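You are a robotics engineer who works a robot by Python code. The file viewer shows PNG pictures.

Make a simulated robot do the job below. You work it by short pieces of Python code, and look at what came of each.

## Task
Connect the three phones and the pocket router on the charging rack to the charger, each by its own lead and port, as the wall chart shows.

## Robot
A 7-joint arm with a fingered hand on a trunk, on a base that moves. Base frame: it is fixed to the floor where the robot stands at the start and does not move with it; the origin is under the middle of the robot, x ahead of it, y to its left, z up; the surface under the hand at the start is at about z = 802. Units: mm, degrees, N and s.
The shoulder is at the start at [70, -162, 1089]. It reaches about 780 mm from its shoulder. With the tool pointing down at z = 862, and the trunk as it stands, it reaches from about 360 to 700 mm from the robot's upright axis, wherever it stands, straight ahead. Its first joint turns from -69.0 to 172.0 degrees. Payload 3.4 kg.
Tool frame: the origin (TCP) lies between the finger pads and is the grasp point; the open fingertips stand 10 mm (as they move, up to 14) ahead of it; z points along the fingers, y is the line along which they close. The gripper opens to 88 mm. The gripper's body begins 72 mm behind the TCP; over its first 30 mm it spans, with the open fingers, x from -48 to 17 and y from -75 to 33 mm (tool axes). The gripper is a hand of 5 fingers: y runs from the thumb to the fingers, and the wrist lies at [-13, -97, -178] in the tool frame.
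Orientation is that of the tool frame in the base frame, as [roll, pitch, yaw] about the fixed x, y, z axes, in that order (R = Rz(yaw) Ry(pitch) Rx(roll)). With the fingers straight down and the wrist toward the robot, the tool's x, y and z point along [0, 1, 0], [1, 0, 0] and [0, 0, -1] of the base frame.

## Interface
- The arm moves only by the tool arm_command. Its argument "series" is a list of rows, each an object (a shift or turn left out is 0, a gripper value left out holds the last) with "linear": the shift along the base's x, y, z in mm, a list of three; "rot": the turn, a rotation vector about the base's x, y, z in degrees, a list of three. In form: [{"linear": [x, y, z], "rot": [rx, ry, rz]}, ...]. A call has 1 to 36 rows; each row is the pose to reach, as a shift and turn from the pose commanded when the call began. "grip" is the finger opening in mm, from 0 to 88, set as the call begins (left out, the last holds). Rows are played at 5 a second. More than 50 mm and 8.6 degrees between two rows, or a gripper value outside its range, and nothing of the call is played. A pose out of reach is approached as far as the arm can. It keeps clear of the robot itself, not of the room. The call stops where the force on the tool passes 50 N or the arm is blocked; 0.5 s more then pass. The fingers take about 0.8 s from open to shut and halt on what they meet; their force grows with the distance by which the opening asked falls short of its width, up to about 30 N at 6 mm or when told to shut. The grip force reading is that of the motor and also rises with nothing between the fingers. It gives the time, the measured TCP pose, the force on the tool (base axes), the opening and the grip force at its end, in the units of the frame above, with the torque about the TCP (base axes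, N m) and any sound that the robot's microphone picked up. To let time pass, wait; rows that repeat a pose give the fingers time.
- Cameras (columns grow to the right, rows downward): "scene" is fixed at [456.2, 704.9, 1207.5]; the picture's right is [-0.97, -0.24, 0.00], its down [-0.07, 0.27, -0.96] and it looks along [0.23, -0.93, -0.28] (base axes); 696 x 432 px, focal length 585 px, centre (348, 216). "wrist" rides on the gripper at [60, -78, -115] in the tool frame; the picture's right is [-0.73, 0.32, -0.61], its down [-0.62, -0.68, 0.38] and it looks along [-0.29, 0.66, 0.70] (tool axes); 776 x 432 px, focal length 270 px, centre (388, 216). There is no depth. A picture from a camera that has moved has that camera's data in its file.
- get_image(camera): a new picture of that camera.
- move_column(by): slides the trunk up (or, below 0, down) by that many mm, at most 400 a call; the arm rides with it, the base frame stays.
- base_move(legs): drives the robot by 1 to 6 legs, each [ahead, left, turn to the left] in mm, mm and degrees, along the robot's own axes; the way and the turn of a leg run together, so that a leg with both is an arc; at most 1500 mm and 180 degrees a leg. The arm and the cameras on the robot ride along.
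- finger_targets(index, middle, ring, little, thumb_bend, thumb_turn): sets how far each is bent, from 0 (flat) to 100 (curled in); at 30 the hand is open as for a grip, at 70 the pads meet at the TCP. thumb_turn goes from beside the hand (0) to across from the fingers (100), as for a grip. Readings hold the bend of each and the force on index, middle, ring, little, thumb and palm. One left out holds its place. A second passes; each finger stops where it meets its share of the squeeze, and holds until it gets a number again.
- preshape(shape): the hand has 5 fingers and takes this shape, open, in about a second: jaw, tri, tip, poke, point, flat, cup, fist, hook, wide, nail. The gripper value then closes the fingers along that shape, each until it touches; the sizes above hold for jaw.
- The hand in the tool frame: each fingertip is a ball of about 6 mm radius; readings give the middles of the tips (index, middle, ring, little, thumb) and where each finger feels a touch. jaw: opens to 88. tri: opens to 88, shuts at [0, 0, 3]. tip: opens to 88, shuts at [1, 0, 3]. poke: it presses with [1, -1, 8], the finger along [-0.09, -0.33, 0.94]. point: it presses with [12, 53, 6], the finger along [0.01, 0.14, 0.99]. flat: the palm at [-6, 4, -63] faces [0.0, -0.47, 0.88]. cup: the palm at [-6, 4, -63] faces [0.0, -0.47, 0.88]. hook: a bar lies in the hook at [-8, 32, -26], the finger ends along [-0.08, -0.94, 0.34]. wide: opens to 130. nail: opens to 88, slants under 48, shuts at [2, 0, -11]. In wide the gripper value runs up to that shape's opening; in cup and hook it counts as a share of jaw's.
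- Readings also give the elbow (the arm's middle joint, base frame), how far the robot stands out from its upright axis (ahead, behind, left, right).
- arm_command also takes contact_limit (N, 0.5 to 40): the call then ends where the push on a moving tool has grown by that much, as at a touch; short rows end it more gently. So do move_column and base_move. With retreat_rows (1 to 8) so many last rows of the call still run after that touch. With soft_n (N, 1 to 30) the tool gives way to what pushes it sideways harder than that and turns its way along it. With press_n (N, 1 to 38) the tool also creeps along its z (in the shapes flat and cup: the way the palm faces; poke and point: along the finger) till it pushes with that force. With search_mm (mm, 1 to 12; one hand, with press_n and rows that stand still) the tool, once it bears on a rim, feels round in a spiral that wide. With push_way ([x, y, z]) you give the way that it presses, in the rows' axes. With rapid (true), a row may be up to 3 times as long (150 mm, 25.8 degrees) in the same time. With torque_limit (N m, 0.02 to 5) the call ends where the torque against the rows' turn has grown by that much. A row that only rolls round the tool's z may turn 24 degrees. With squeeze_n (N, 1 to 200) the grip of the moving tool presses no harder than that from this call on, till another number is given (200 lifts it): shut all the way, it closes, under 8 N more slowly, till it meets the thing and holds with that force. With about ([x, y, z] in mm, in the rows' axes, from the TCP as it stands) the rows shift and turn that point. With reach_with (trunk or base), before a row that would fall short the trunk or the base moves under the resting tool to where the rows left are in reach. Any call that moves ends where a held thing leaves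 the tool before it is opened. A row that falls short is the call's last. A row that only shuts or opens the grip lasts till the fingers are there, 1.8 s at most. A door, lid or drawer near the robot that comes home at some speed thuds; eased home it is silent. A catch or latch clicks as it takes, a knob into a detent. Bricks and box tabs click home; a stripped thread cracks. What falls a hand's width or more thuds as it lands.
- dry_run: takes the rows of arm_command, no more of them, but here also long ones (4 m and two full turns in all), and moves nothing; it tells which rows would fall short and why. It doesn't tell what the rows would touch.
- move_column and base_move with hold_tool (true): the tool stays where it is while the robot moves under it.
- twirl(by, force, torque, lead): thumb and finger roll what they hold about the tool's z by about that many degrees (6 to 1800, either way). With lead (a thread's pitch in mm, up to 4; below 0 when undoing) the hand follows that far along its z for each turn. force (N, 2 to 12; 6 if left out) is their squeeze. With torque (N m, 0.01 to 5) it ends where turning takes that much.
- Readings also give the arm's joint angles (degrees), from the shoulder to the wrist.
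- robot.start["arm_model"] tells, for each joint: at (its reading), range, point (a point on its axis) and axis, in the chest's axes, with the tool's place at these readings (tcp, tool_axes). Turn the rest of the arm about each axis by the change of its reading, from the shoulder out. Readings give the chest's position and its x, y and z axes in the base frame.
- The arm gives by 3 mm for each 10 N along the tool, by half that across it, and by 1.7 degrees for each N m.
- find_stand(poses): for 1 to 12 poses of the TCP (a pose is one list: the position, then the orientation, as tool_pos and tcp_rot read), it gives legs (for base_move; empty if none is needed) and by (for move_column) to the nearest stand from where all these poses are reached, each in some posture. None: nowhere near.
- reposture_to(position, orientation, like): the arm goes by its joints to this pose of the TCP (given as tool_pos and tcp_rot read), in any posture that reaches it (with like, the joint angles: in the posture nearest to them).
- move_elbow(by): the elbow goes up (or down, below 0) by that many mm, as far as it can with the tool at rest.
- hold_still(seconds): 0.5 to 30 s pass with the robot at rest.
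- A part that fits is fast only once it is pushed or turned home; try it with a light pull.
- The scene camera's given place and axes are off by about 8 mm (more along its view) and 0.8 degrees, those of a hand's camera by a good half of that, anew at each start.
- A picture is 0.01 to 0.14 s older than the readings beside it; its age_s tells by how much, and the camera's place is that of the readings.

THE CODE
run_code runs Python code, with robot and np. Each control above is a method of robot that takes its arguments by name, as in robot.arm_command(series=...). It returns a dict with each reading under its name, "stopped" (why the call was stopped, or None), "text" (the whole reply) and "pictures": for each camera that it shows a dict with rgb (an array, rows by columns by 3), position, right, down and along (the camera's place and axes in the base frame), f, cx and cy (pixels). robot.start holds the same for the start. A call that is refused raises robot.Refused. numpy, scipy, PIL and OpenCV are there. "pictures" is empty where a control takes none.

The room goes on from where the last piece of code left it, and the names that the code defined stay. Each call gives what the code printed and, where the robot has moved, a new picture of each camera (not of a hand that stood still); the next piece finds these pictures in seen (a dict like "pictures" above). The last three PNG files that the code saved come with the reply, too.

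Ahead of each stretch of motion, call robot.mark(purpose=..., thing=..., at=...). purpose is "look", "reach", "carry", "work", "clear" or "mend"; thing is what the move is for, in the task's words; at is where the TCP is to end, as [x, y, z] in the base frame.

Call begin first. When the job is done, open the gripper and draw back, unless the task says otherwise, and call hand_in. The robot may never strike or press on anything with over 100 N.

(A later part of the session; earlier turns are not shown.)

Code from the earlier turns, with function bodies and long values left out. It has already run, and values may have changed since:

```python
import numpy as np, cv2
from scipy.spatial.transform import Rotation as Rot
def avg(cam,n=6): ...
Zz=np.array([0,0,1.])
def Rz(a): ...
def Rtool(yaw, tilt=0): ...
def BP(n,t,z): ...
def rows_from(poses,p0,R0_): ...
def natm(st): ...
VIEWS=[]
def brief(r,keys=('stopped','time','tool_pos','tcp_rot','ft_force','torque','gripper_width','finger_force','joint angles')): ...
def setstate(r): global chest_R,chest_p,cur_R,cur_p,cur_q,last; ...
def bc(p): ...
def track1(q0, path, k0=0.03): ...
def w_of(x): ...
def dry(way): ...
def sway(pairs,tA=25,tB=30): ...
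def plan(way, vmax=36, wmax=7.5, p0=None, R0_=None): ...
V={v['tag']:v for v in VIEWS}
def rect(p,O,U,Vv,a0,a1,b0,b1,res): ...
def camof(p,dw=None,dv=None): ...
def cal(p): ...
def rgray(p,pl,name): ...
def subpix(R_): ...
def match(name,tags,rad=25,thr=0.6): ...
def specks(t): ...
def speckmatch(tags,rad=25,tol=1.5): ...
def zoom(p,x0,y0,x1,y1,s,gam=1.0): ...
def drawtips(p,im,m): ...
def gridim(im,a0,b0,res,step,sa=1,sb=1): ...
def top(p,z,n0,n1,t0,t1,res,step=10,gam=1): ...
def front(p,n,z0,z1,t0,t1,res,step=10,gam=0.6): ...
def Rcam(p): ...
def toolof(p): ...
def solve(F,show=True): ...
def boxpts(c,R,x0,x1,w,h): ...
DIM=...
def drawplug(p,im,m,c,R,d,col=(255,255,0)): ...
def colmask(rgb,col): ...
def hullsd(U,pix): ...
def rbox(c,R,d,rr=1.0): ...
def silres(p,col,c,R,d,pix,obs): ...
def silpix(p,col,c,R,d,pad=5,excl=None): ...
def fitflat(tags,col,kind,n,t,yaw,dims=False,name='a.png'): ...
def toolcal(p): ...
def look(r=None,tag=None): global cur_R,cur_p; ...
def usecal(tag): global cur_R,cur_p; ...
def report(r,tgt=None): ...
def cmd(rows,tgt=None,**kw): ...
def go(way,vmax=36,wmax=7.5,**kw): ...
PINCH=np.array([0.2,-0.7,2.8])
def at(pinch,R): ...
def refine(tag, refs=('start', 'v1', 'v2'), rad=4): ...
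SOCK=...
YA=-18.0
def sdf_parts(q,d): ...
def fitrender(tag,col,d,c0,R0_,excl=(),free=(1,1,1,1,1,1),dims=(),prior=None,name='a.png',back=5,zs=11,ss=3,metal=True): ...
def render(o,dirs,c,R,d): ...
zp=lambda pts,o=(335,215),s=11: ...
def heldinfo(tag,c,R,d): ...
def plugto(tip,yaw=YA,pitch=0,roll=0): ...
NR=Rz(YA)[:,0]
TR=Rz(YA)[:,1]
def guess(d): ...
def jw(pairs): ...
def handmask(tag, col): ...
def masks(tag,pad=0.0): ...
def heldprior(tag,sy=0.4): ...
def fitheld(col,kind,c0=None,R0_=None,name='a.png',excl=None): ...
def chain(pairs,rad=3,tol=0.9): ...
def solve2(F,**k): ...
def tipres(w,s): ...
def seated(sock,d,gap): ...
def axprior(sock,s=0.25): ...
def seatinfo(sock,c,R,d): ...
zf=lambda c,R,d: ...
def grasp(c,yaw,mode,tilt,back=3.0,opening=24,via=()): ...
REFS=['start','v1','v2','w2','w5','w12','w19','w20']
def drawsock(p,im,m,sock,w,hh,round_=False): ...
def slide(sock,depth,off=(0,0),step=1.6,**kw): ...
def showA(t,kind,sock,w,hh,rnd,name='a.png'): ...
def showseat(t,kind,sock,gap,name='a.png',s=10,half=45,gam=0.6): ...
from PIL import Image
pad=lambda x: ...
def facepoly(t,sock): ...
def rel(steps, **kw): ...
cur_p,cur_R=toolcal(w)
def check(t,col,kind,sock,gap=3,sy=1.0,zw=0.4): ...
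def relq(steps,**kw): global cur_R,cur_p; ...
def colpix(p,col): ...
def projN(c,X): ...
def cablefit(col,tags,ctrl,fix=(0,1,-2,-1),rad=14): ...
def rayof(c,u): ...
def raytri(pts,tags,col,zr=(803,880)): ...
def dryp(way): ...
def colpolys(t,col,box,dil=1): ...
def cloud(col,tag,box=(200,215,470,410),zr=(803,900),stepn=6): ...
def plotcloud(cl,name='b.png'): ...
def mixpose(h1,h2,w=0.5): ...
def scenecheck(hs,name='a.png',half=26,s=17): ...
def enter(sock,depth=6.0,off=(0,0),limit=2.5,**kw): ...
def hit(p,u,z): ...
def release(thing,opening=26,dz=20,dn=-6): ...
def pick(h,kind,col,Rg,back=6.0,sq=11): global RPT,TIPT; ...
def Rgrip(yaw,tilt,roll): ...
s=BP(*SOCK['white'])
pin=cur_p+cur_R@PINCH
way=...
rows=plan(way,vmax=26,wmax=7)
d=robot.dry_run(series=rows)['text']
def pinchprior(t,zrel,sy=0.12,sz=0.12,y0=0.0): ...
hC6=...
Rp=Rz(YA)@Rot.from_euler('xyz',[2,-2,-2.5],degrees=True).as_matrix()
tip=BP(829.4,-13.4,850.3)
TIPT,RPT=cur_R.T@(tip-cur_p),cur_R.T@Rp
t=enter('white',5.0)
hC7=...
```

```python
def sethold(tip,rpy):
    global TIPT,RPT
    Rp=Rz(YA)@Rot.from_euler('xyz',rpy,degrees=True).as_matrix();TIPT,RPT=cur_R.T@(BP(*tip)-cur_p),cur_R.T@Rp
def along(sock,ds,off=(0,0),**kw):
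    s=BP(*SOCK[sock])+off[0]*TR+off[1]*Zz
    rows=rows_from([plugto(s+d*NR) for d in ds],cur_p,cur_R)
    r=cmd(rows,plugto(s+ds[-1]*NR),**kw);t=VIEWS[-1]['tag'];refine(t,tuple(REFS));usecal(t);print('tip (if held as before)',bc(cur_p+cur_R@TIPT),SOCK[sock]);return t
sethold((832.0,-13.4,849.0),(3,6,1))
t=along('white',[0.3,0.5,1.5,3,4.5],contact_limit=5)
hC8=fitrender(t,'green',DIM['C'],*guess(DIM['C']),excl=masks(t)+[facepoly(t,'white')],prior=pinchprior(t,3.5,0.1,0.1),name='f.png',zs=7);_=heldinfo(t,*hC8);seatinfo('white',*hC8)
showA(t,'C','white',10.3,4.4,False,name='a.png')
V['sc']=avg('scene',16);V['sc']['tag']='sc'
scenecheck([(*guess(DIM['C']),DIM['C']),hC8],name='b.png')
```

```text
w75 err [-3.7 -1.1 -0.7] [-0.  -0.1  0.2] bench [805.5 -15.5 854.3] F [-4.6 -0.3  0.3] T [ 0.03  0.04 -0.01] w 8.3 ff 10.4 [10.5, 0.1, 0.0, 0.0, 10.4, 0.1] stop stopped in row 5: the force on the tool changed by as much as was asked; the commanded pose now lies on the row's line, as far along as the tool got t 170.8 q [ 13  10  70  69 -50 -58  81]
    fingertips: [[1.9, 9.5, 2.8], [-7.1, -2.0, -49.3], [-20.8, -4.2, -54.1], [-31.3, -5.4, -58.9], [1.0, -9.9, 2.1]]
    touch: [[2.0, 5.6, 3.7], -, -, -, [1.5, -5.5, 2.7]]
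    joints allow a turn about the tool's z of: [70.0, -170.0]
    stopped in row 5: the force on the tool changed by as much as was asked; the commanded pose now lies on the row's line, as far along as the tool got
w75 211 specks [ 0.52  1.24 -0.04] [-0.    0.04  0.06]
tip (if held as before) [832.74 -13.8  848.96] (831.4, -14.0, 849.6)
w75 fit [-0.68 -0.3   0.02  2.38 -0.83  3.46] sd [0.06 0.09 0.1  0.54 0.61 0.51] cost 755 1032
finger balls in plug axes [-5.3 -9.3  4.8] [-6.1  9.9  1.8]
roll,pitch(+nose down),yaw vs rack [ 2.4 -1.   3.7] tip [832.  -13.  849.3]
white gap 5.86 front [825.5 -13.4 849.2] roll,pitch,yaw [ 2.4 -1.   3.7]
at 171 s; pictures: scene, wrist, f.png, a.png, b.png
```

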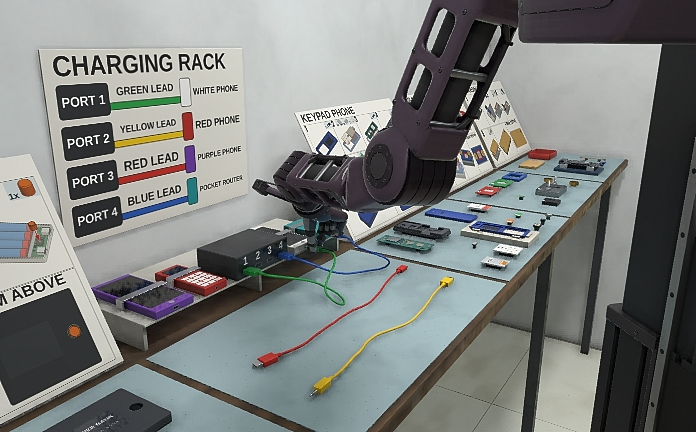

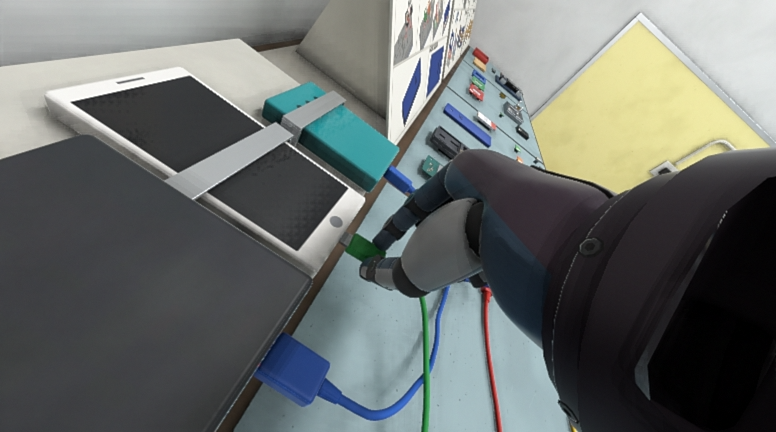

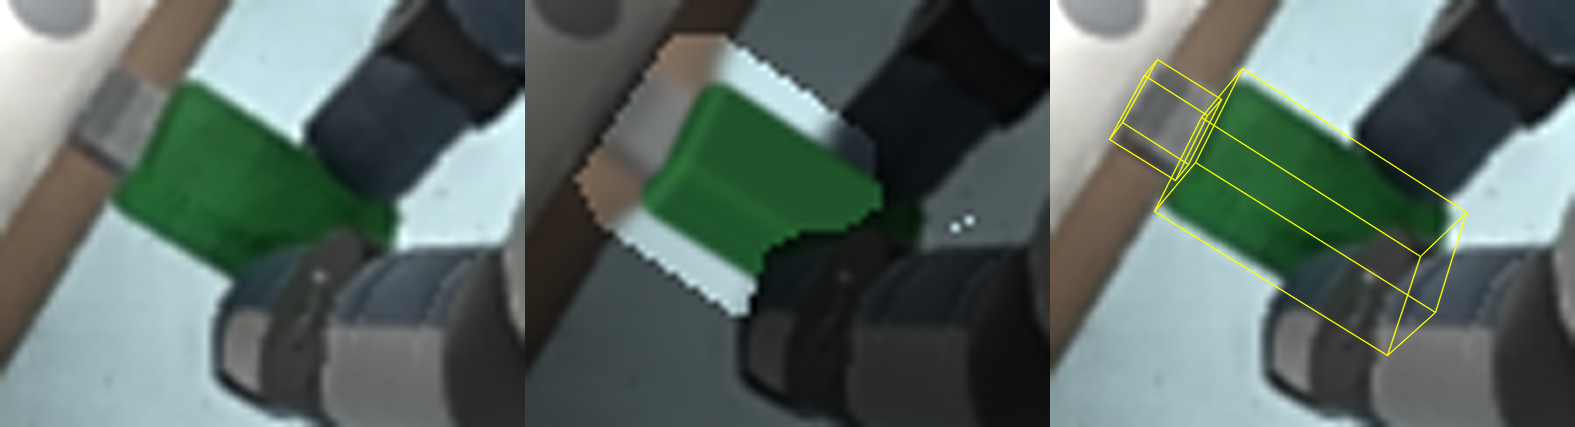

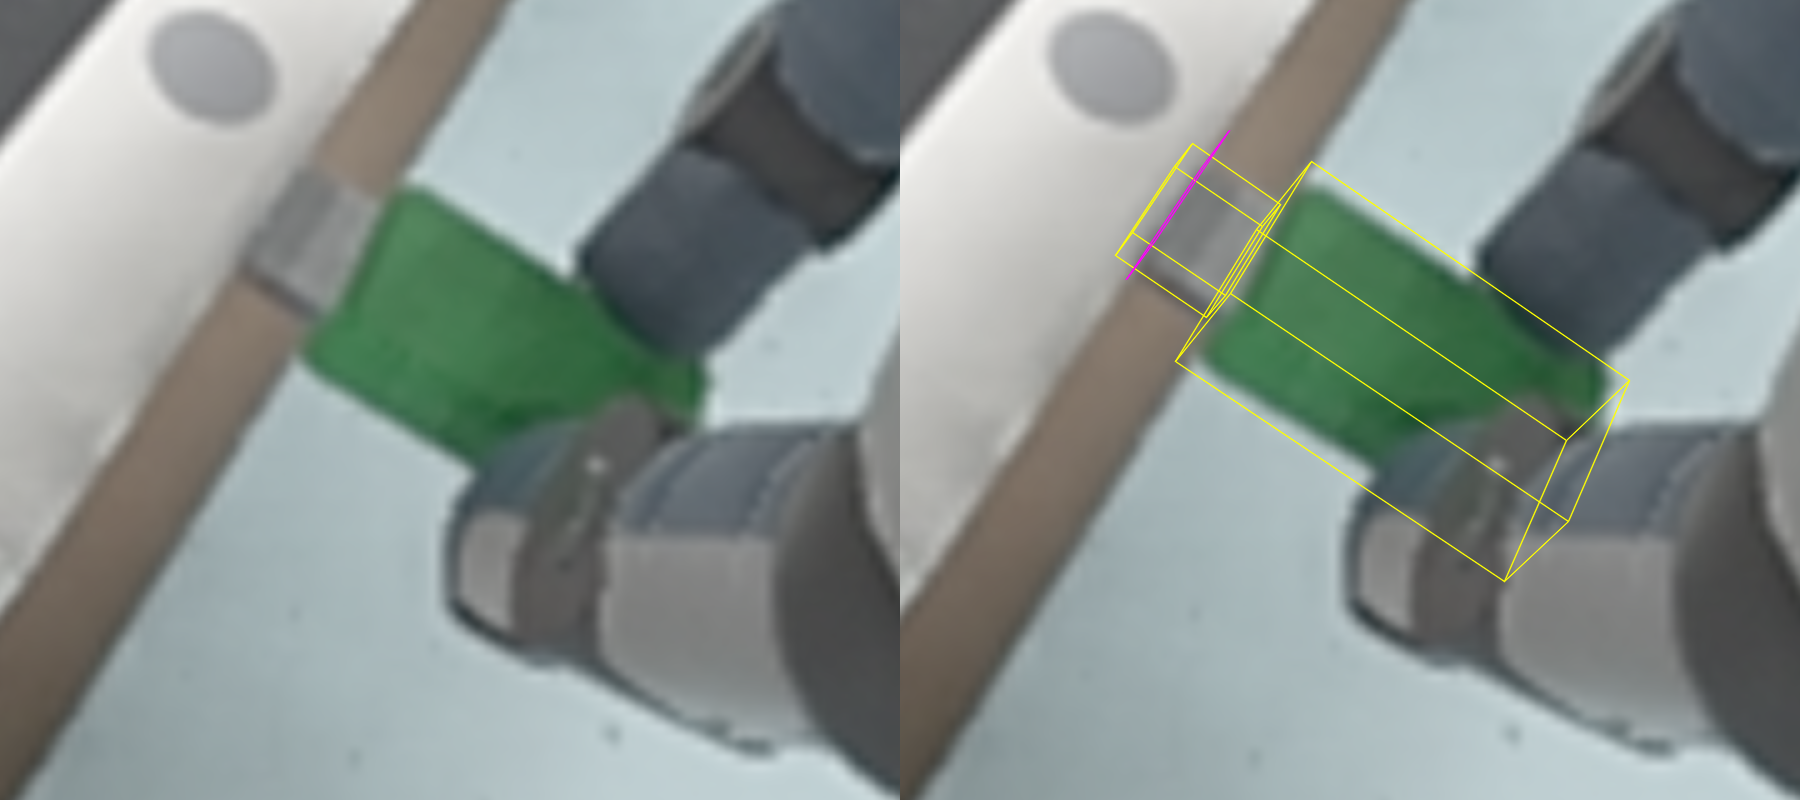

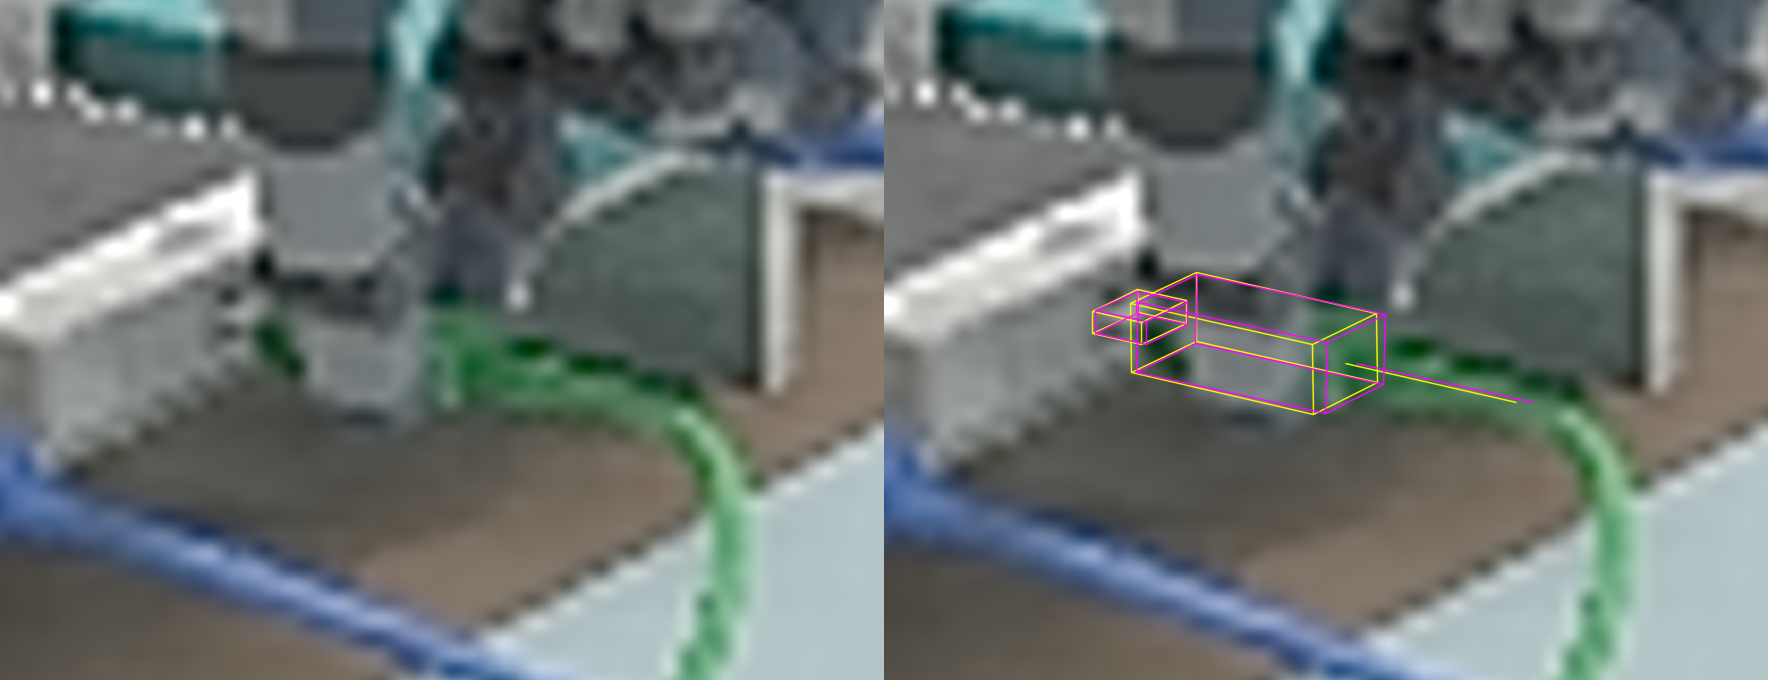

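```python
a=top(V['w75'],855.2,812,850,-55,28,1/11,5,0.8);b=top(V['w75'],850.9,812,850,-55,28,1/11,5,0.8)
Image.fromarray(np.vstack([a,b]).astype(np.uint8)).save('a.png')
a=top(V['w73'],855.2,812,850,-55,28,1/11,5,0.8);b=top(V['w34'],855.2,812,850,-55,28,1/11,5,0.8)
Image.fromarray(np.vstack([a,b]).astype(np.uint8)).save('b.png')
```

```text
at 171 s; pictures: a.png, b.png
```

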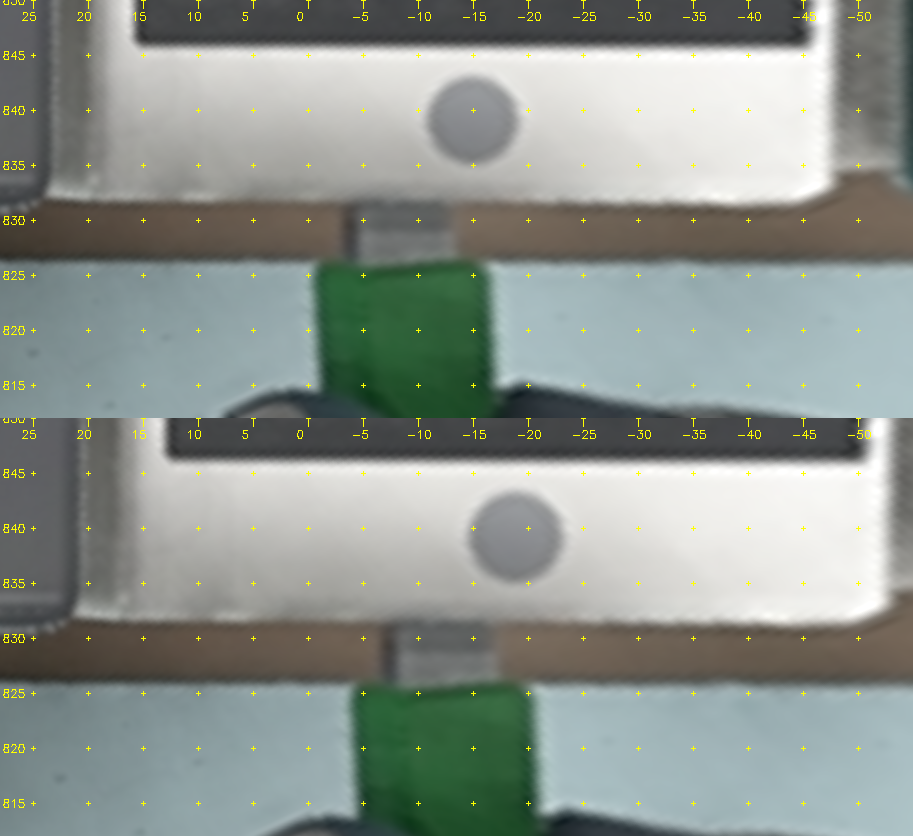

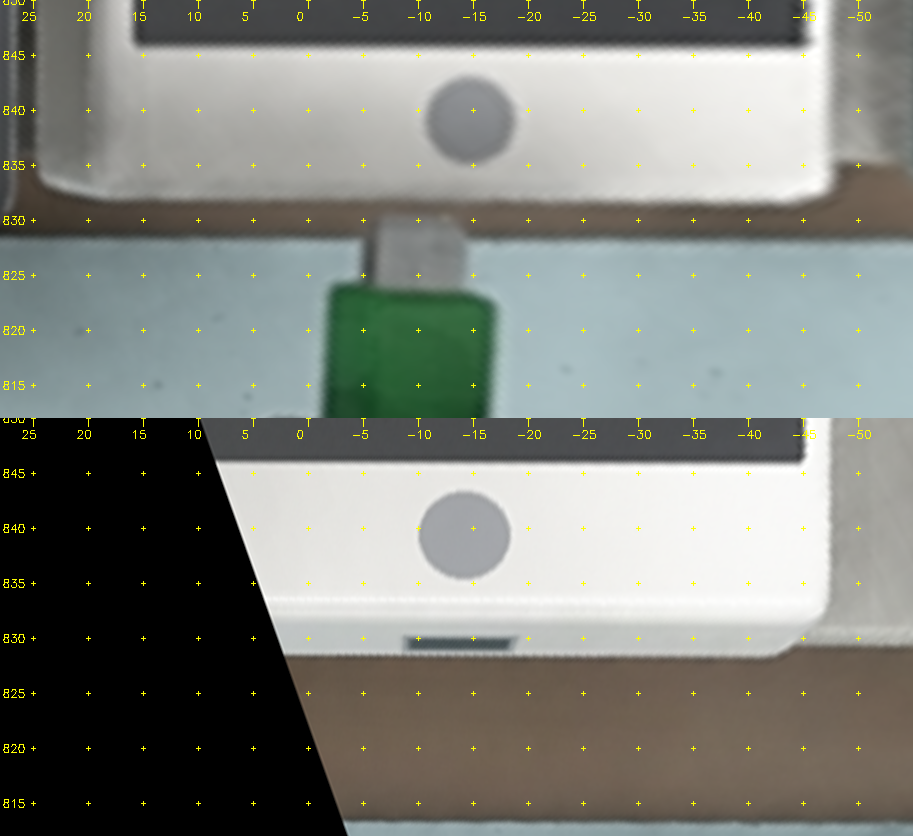

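```python
SOCK['white']=(831.6,-14.1,849.6)
t=rel([(-1.4,-0.1,0.3),(-2.8,-0.3,1.0)])
hC9=fitrender(t,'green',DIM['C'],*guess(DIM['C']),excl=masks(t)+[facepoly(t,'white')],prior=pinchprior(t,3.5,0.1,0.1),name='f.png',zs=7);_=heldinfo(t,*hC9)
def nosetop(tags,sock,kind,name='a.png'):
    n0,t0,z0=SOCK[sock];d=DIM[kind];ims=[]
    for k in tags:
        im=top(V[k],z0+d['h']/2,812,846,round(t0)-20,round(t0)+20,1/14,5,0.8).astype(np.uint8).copy()
        for sgn in(-1,1):
            x=int((round(t0)+20-(t0+sgn*d['w']/2))*14);cv2.line(im,(x,int((846-n0-3)*14)),(x,int((846-n0+7)*14)),(255,0,255),1)
        cv2.line(im,(0,int((846-n0)*14)),(im.shape[1],int((846-n0)*14)),(0,255,255),1)
        ims.append(im)
    Image.fromarray(np.hstack(ims)).save(name)
nosetop(['w74','w75',t],'white','C')
```

```text
w76 bench [803.8 -13.6 853.9] F [-2.4 -0.3  0. ] T [0.01 0.03 0.01] w 8.3 ff 10.8 [10.2, 0.0, 0.0, 0.0, 10.4, 0.0] stop None t 171.4 q [ 12  10  70  70 -50 -58  80]
    fingertips: [[1.9, 9.5, 2.8], [-7.1, -2.0, -49.3], [-20.8, -4.2, -54.1], [-31.3, -5.4, -58.9], [1.8, -10.6, 2.7]]
    touch: [[2.3, 5.9, 3.4], -, -, -, [2.2, -7.0, 3.3]]
    joints allow a turn about the tool's z of: [70.0, -170.0]
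w76 221 specks [1.06 0.04 0.74] [-0.06  0.    0.13]
tip (if held as before) [831.8 -13.2 849.4]
w76 fit [ 0.22 -0.33 -0.24  1.78  0.    1.66] sd [0.05 0.09 0.09 0.6  0.56 0.44] cost 795 1058
finger balls in plug axes [-6.  -9.5  4.9] [-6.4 10.4  1.6]
roll,pitch(+nose down),yaw vs rack [ 1.8 -0.1  2. ] tip [832.  -13.  849.2]
at 172 s; pictures: scene, wrist, f.png, a.png
```

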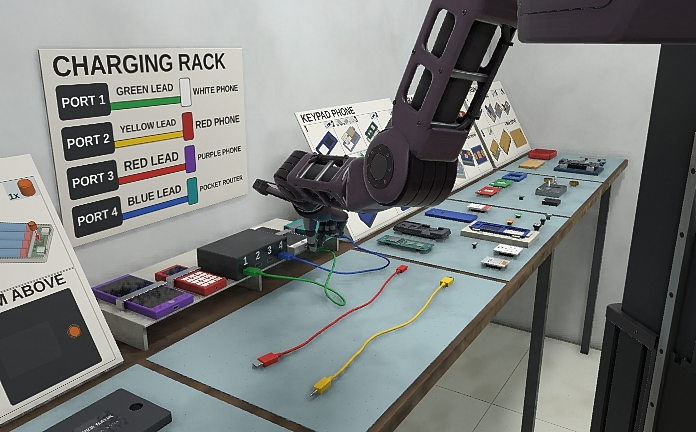

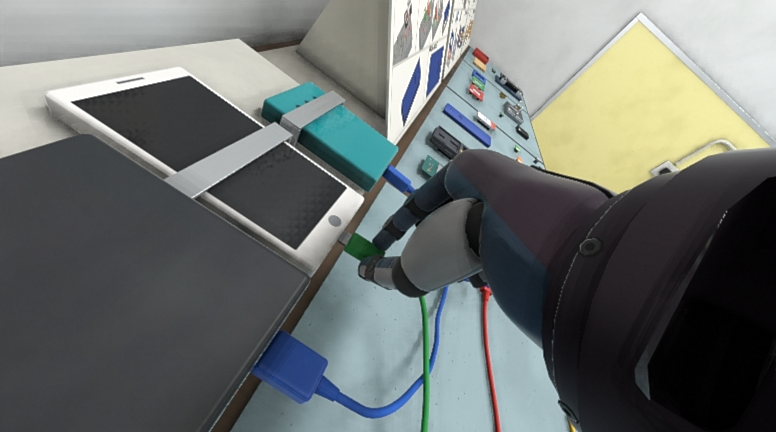

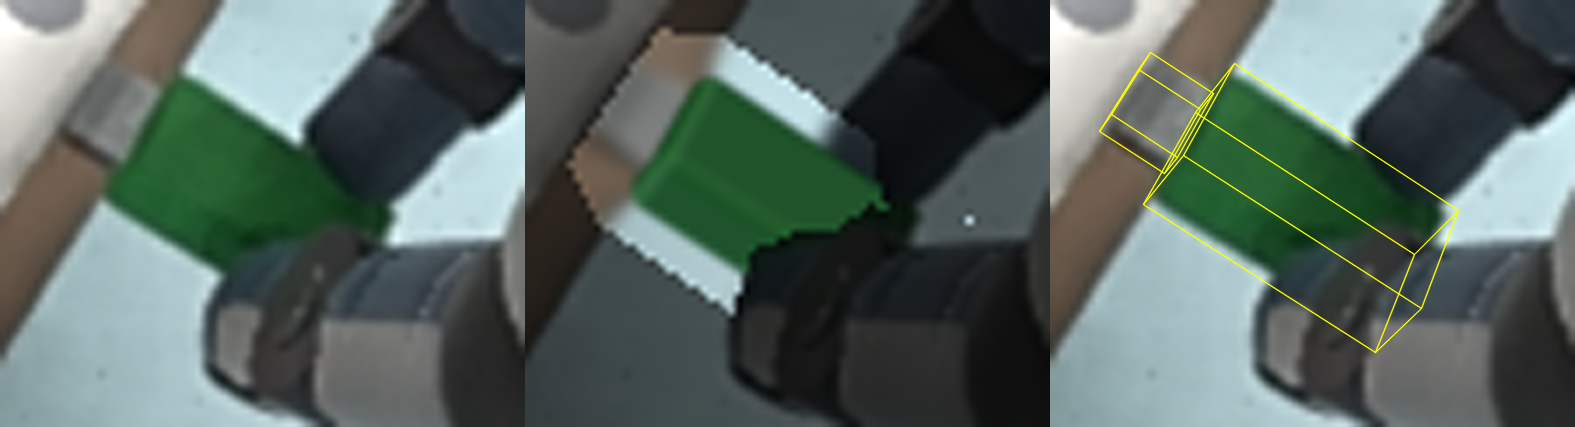

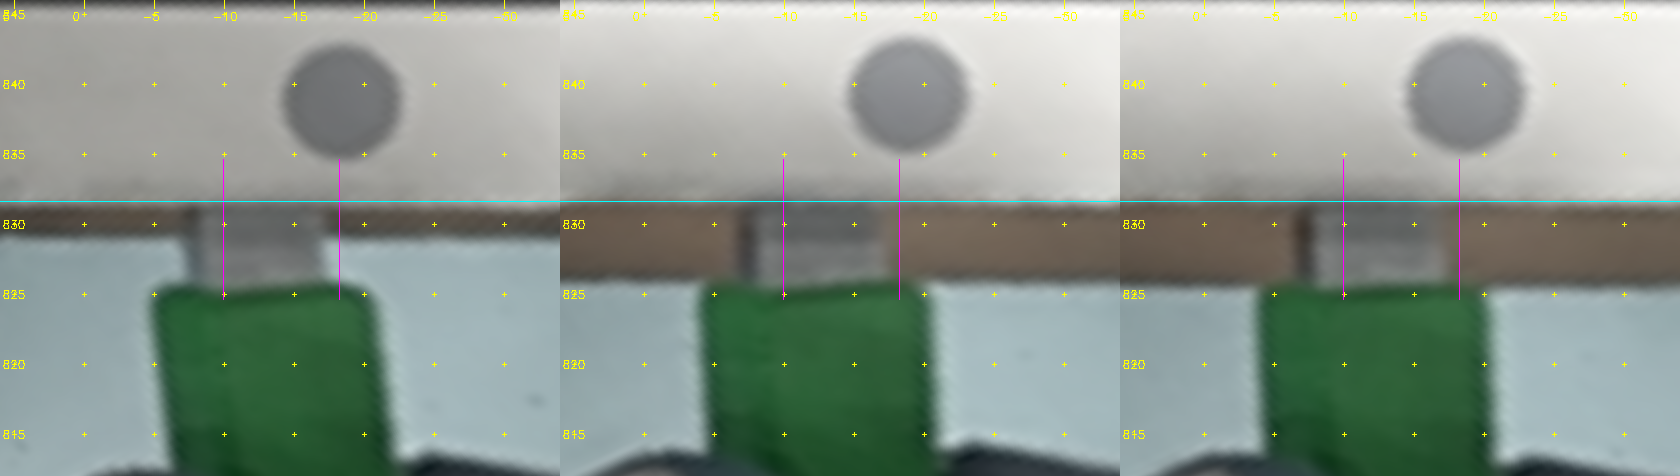

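```python
t=rel([(-1.5,-0.6,0.3),(-2.6,-1.2,0.6)])
hC9=fitrender(t,'green',DIM['C'],*guess(DIM['C']),excl=masks(t)+[facepoly(t,'white')],prior=pinchprior(t,3.5,0.1,0.1),name='f.png',zs=7);_=heldinfo(t,*hC9)
nosetop(['w75','w76',t],'white','C')
```

```text
w77 bench [800.4 -16.1 855.4] F [-0.5  0.  -0.2] T [-0.02 -0.01  0.02] w 8.2 ff 11.0 [10.0, 0.0, 0.1, 0.0, 10.1, 0.0] stop None t 172.4 q [ 12   9  70  71 -49 -58  80]
    fingertips: [[1.9, 9.5, 2.8], [-7.1, -2.0, -49.3], [-20.8, -4.2, -54.1], [-31.3, -5.4, -58.9], [3.9, -11.6, 2.6]]
    touch: [[2.2, 5.1, 2.4], -, -, -, [2.8, -6.8, 3.1]]
    joints allow a turn about the tool's z of: [70.0, -180.0]
w77 229 specks [1.86 0.67 0.22] [-0.01  0.05  0.08]
tip (if held as before) [829.  -15.  850.3]
w77 fit [  2.26  -0.89   0.76 -32.08  -9.6   -2.83] sd [0.07 0.09 0.1  0.55 0.75 0.42] cost 868 1098
finger balls in plug axes [ -7.  -10.4  -0.8] [-6.5  8.8  8.3]
roll,pitch(+nose down),yaw vs rack [-32.1 -10.    0.2] tip [831.  -15.9 854.2]
at 172 s; pictures: scene, wrist, f.png, a.png
```

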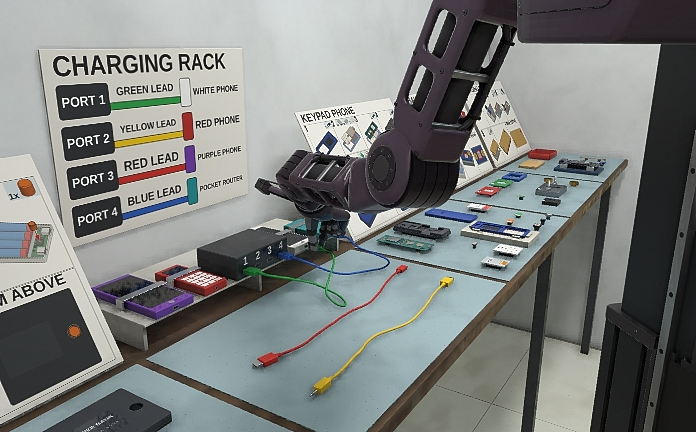

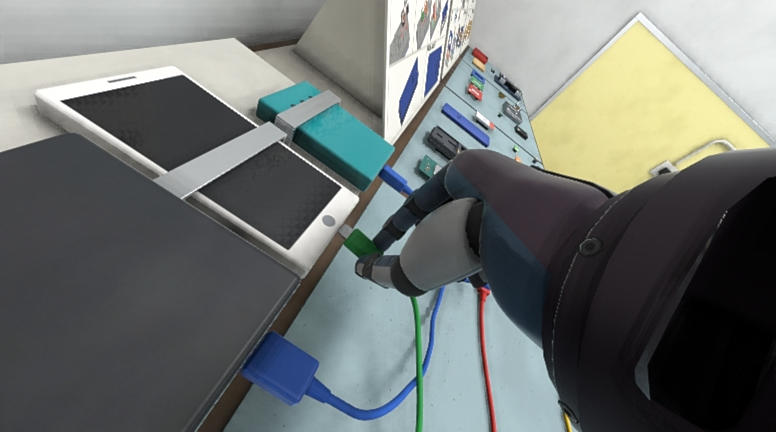

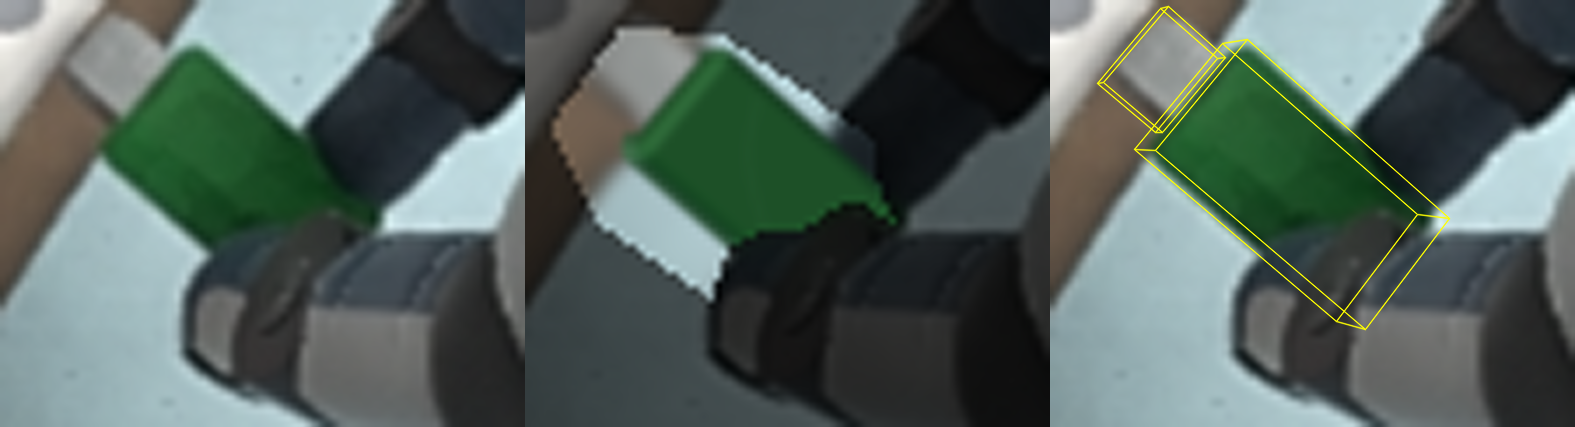

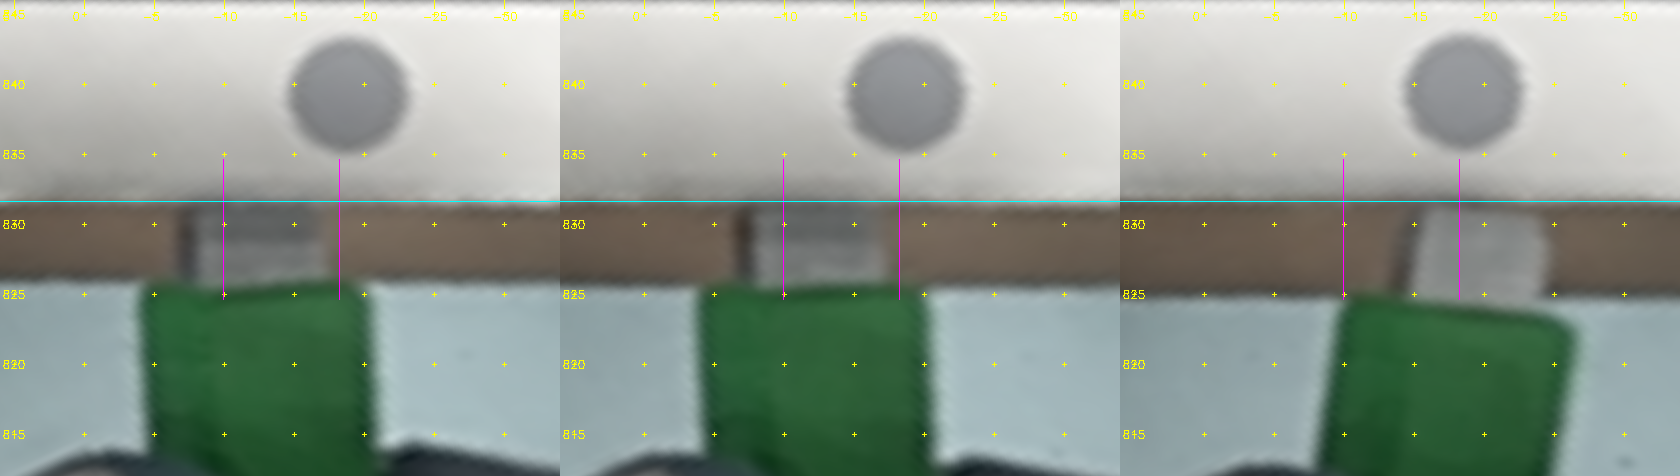

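```python
t='w77';c0,R0=guess(DIM['C'])
def rollprior(R0,s): return lambda c,R,d:np.array([np.degrees(np.arcsin(R[2,1]-R0[2,1]))/s])
for s_ in (0.15,0.4):
    pr=lambda c,R,d:np.r_[pinchprior(t,3.3,0.08,0.08)(c,R,d),rollprior(R0,s_)(c,R,d)]
    hh=fitrender(t,'green',DIM['C'],c0+2*NR,Rz(-6)@R0,excl=masks(t)+[facepoly(t,'white')],prior=pr,name='f.png',zs=7);_=heldinfo(t,*hh)
    if s_==0.15:hC10=hh
V['sc']=avg('scene',24);V['sc']['tag']='sc'
scenecheck([(*guess(DIM['C']),DIM['C']),hC10],name='b.png')
Image.fromarray(np.hstack([zoom(V[k],328,215,398,285,9,0.6)[0] for k in('w72','w76','w77')]).astype(np.uint8)).save('a.png')
```

```text
w77 fit [-0.12 -0.95  0.46 -0.03 -3.24 -2.35] sd [0.04 0.07 0.07 0.14 0.41 0.36] cost 900 1134
finger balls in plug axes [ -5.6 -10.1   4.2] [-7.8 10.8  2. ]
roll,pitch(+nose down),yaw vs rack [ 0.  -3.3 -8.1] tip [830.6 -18.6 851.8]
w77 fit [-0.14 -0.95  0.44  0.12 -3.15 -2.6 ] sd [0.04 0.07 0.07 0.32 0.38 0.34] cost 899 1134
finger balls in plug axes [ -5.6 -10.1   4.2] [-7.9 10.8  1.9]
roll,pitch(+nose down),yaw vs rack [ 0.2 -3.2 -8.3] tip [830.6 -18.7 851.8]
at 172 s; pictures: f.png, b.png, a.png
```

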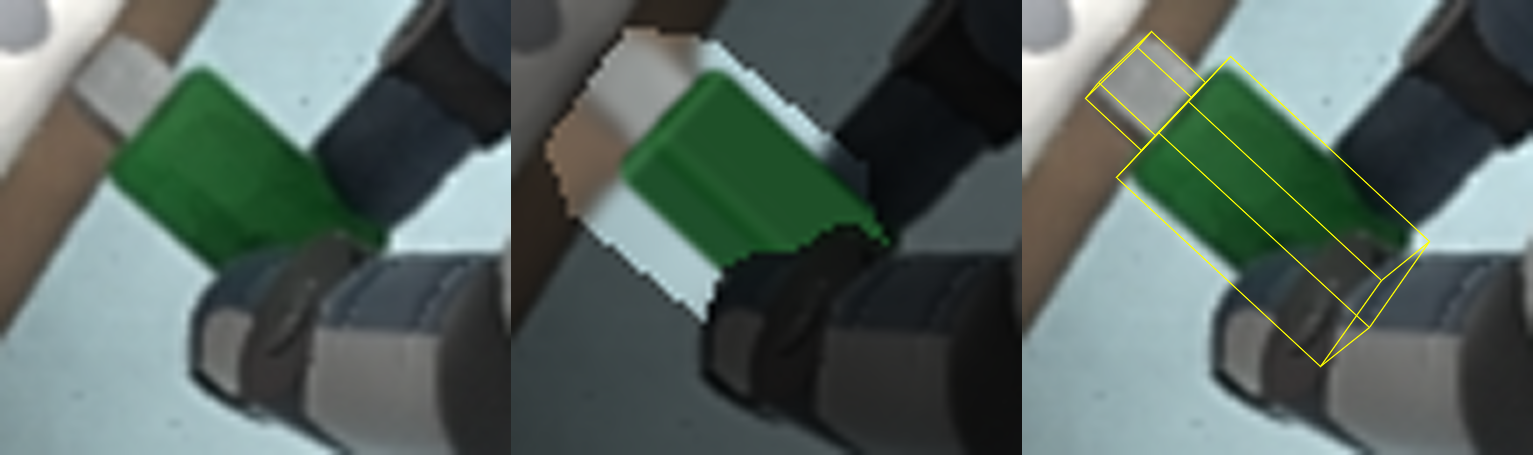

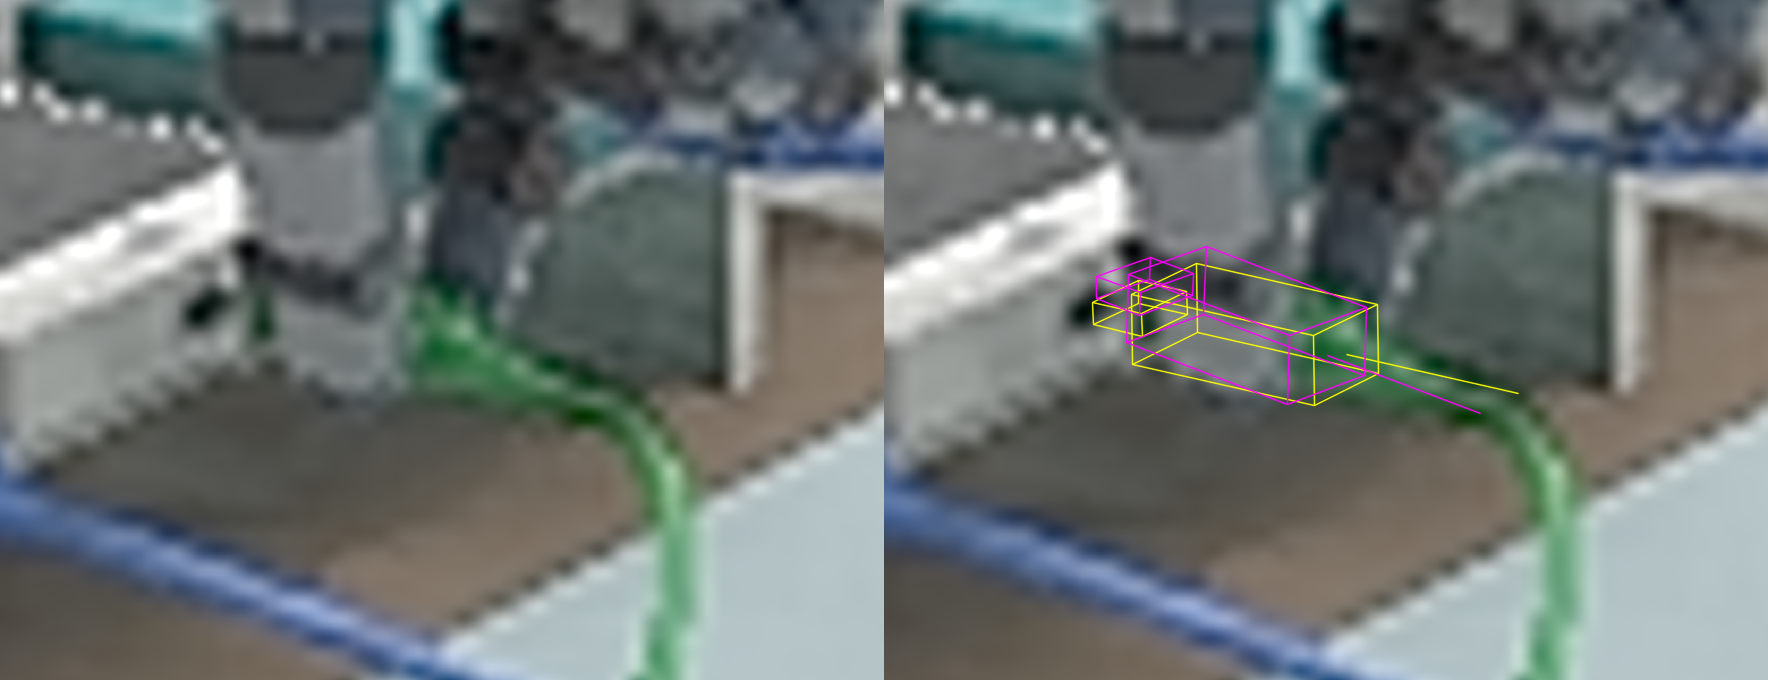

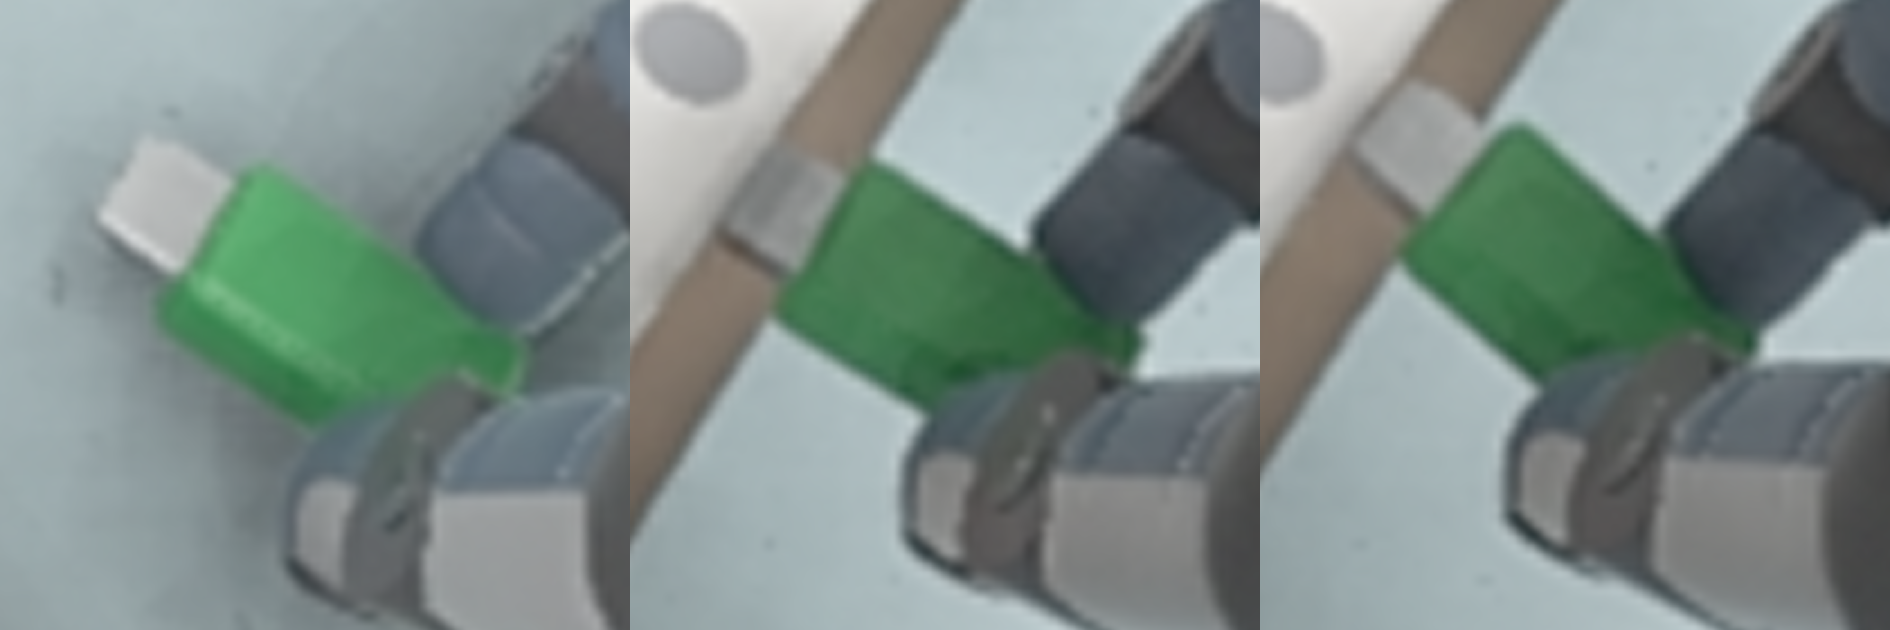

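```python
TIPT,RPT=heldinfo('w77',*hC10)
s=BP(*SOCK['white'])
b=plugto(s-1.4*NR,yaw=YA-3.5)
r=go([b],vmax=3,wmax=2.5)
t=VIEWS[-1]['tag'];refine(t,tuple(REFS));usecal(t);print('tip as before',bc(cur_p+cur_R@TIPT))
def fitA(t,col,kind,sock,zrel=3.3):
    c0,R0=guess(DIM[kind])
    pr=lambda c,R,d:np.r_[pinchprior(t,zrel,0.08,0.08)(c,R,d),rollprior(R0,0.3)(c,R,d)]
    hh=fitrender(t,col,DIM[kind],c0,R0,excl=masks(t)+[facepoly(t,sock)],prior=pr,name='f.png',zs=7);heldinfo(t,*hh);return hh
hC11=fitA(t,'green','C','white')
nosetop(['w76','w77',t],'white','C')
V['sc']=avg('scene',16);V['sc']['tag']='sc'
scenecheck([(*guess(DIM['C']),DIM['C']),hC11],name='b.png')
```

```text
finger balls in plug axes [ -5.6 -10.1   4.2] [-7.8 10.8  2. ]
roll,pitch(+nose down),yaw vs rack [ 0.  -3.3 -8.1] tip [830.6 -18.6 851.8]
w78 err [-1.8 -1.9  0.4] [-0.2  0.2 -0.1] bench [800.3 -15.1 855.5] F [ 1.3 -0.3 -0.4] T [-0.01  0.01 -0.02] w 8.2 ff 11.1 [10.8, 0.0, 0.0, 0.0, 10.9, 0.0] stop None t 174.3 q [ 11  10  69  72 -46 -59  73]
    fingertips: [[1.9, 9.5, 2.8], [-7.1, -2.0, -49.3], [-20.8, -4.2, -54.1], [-31.3, -5.4, -58.9], [2.3, -9.7, 2.4]]
    touch: [[2.3, 5.6, 2.0], -, -, -, [2.3, -7.4, 2.9]]
    joints allow a turn about the tool's z of: [70.0, -100.0]
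w78 203 specks [1.24 0.84 0.16] [-0.   -0.06  0.01]
tip as before [829.78 -15.17 850.11]
w78 fit [-0.8  -0.29 -0.35  0.26  2.1   4.36] sd [0.04 0.08 0.08 0.27 0.53 0.45] cost 901 1178
finger balls in plug axes [-5.7 -9.4  4.4] [-7.6  9.6  2.2]
roll,pitch(+nose down),yaw vs rack [0.1 2.1 0.8] tip [829.  -14.  849.1]
at 174 s; pictures: scene, wrist, f.png, a.png, b.png
```

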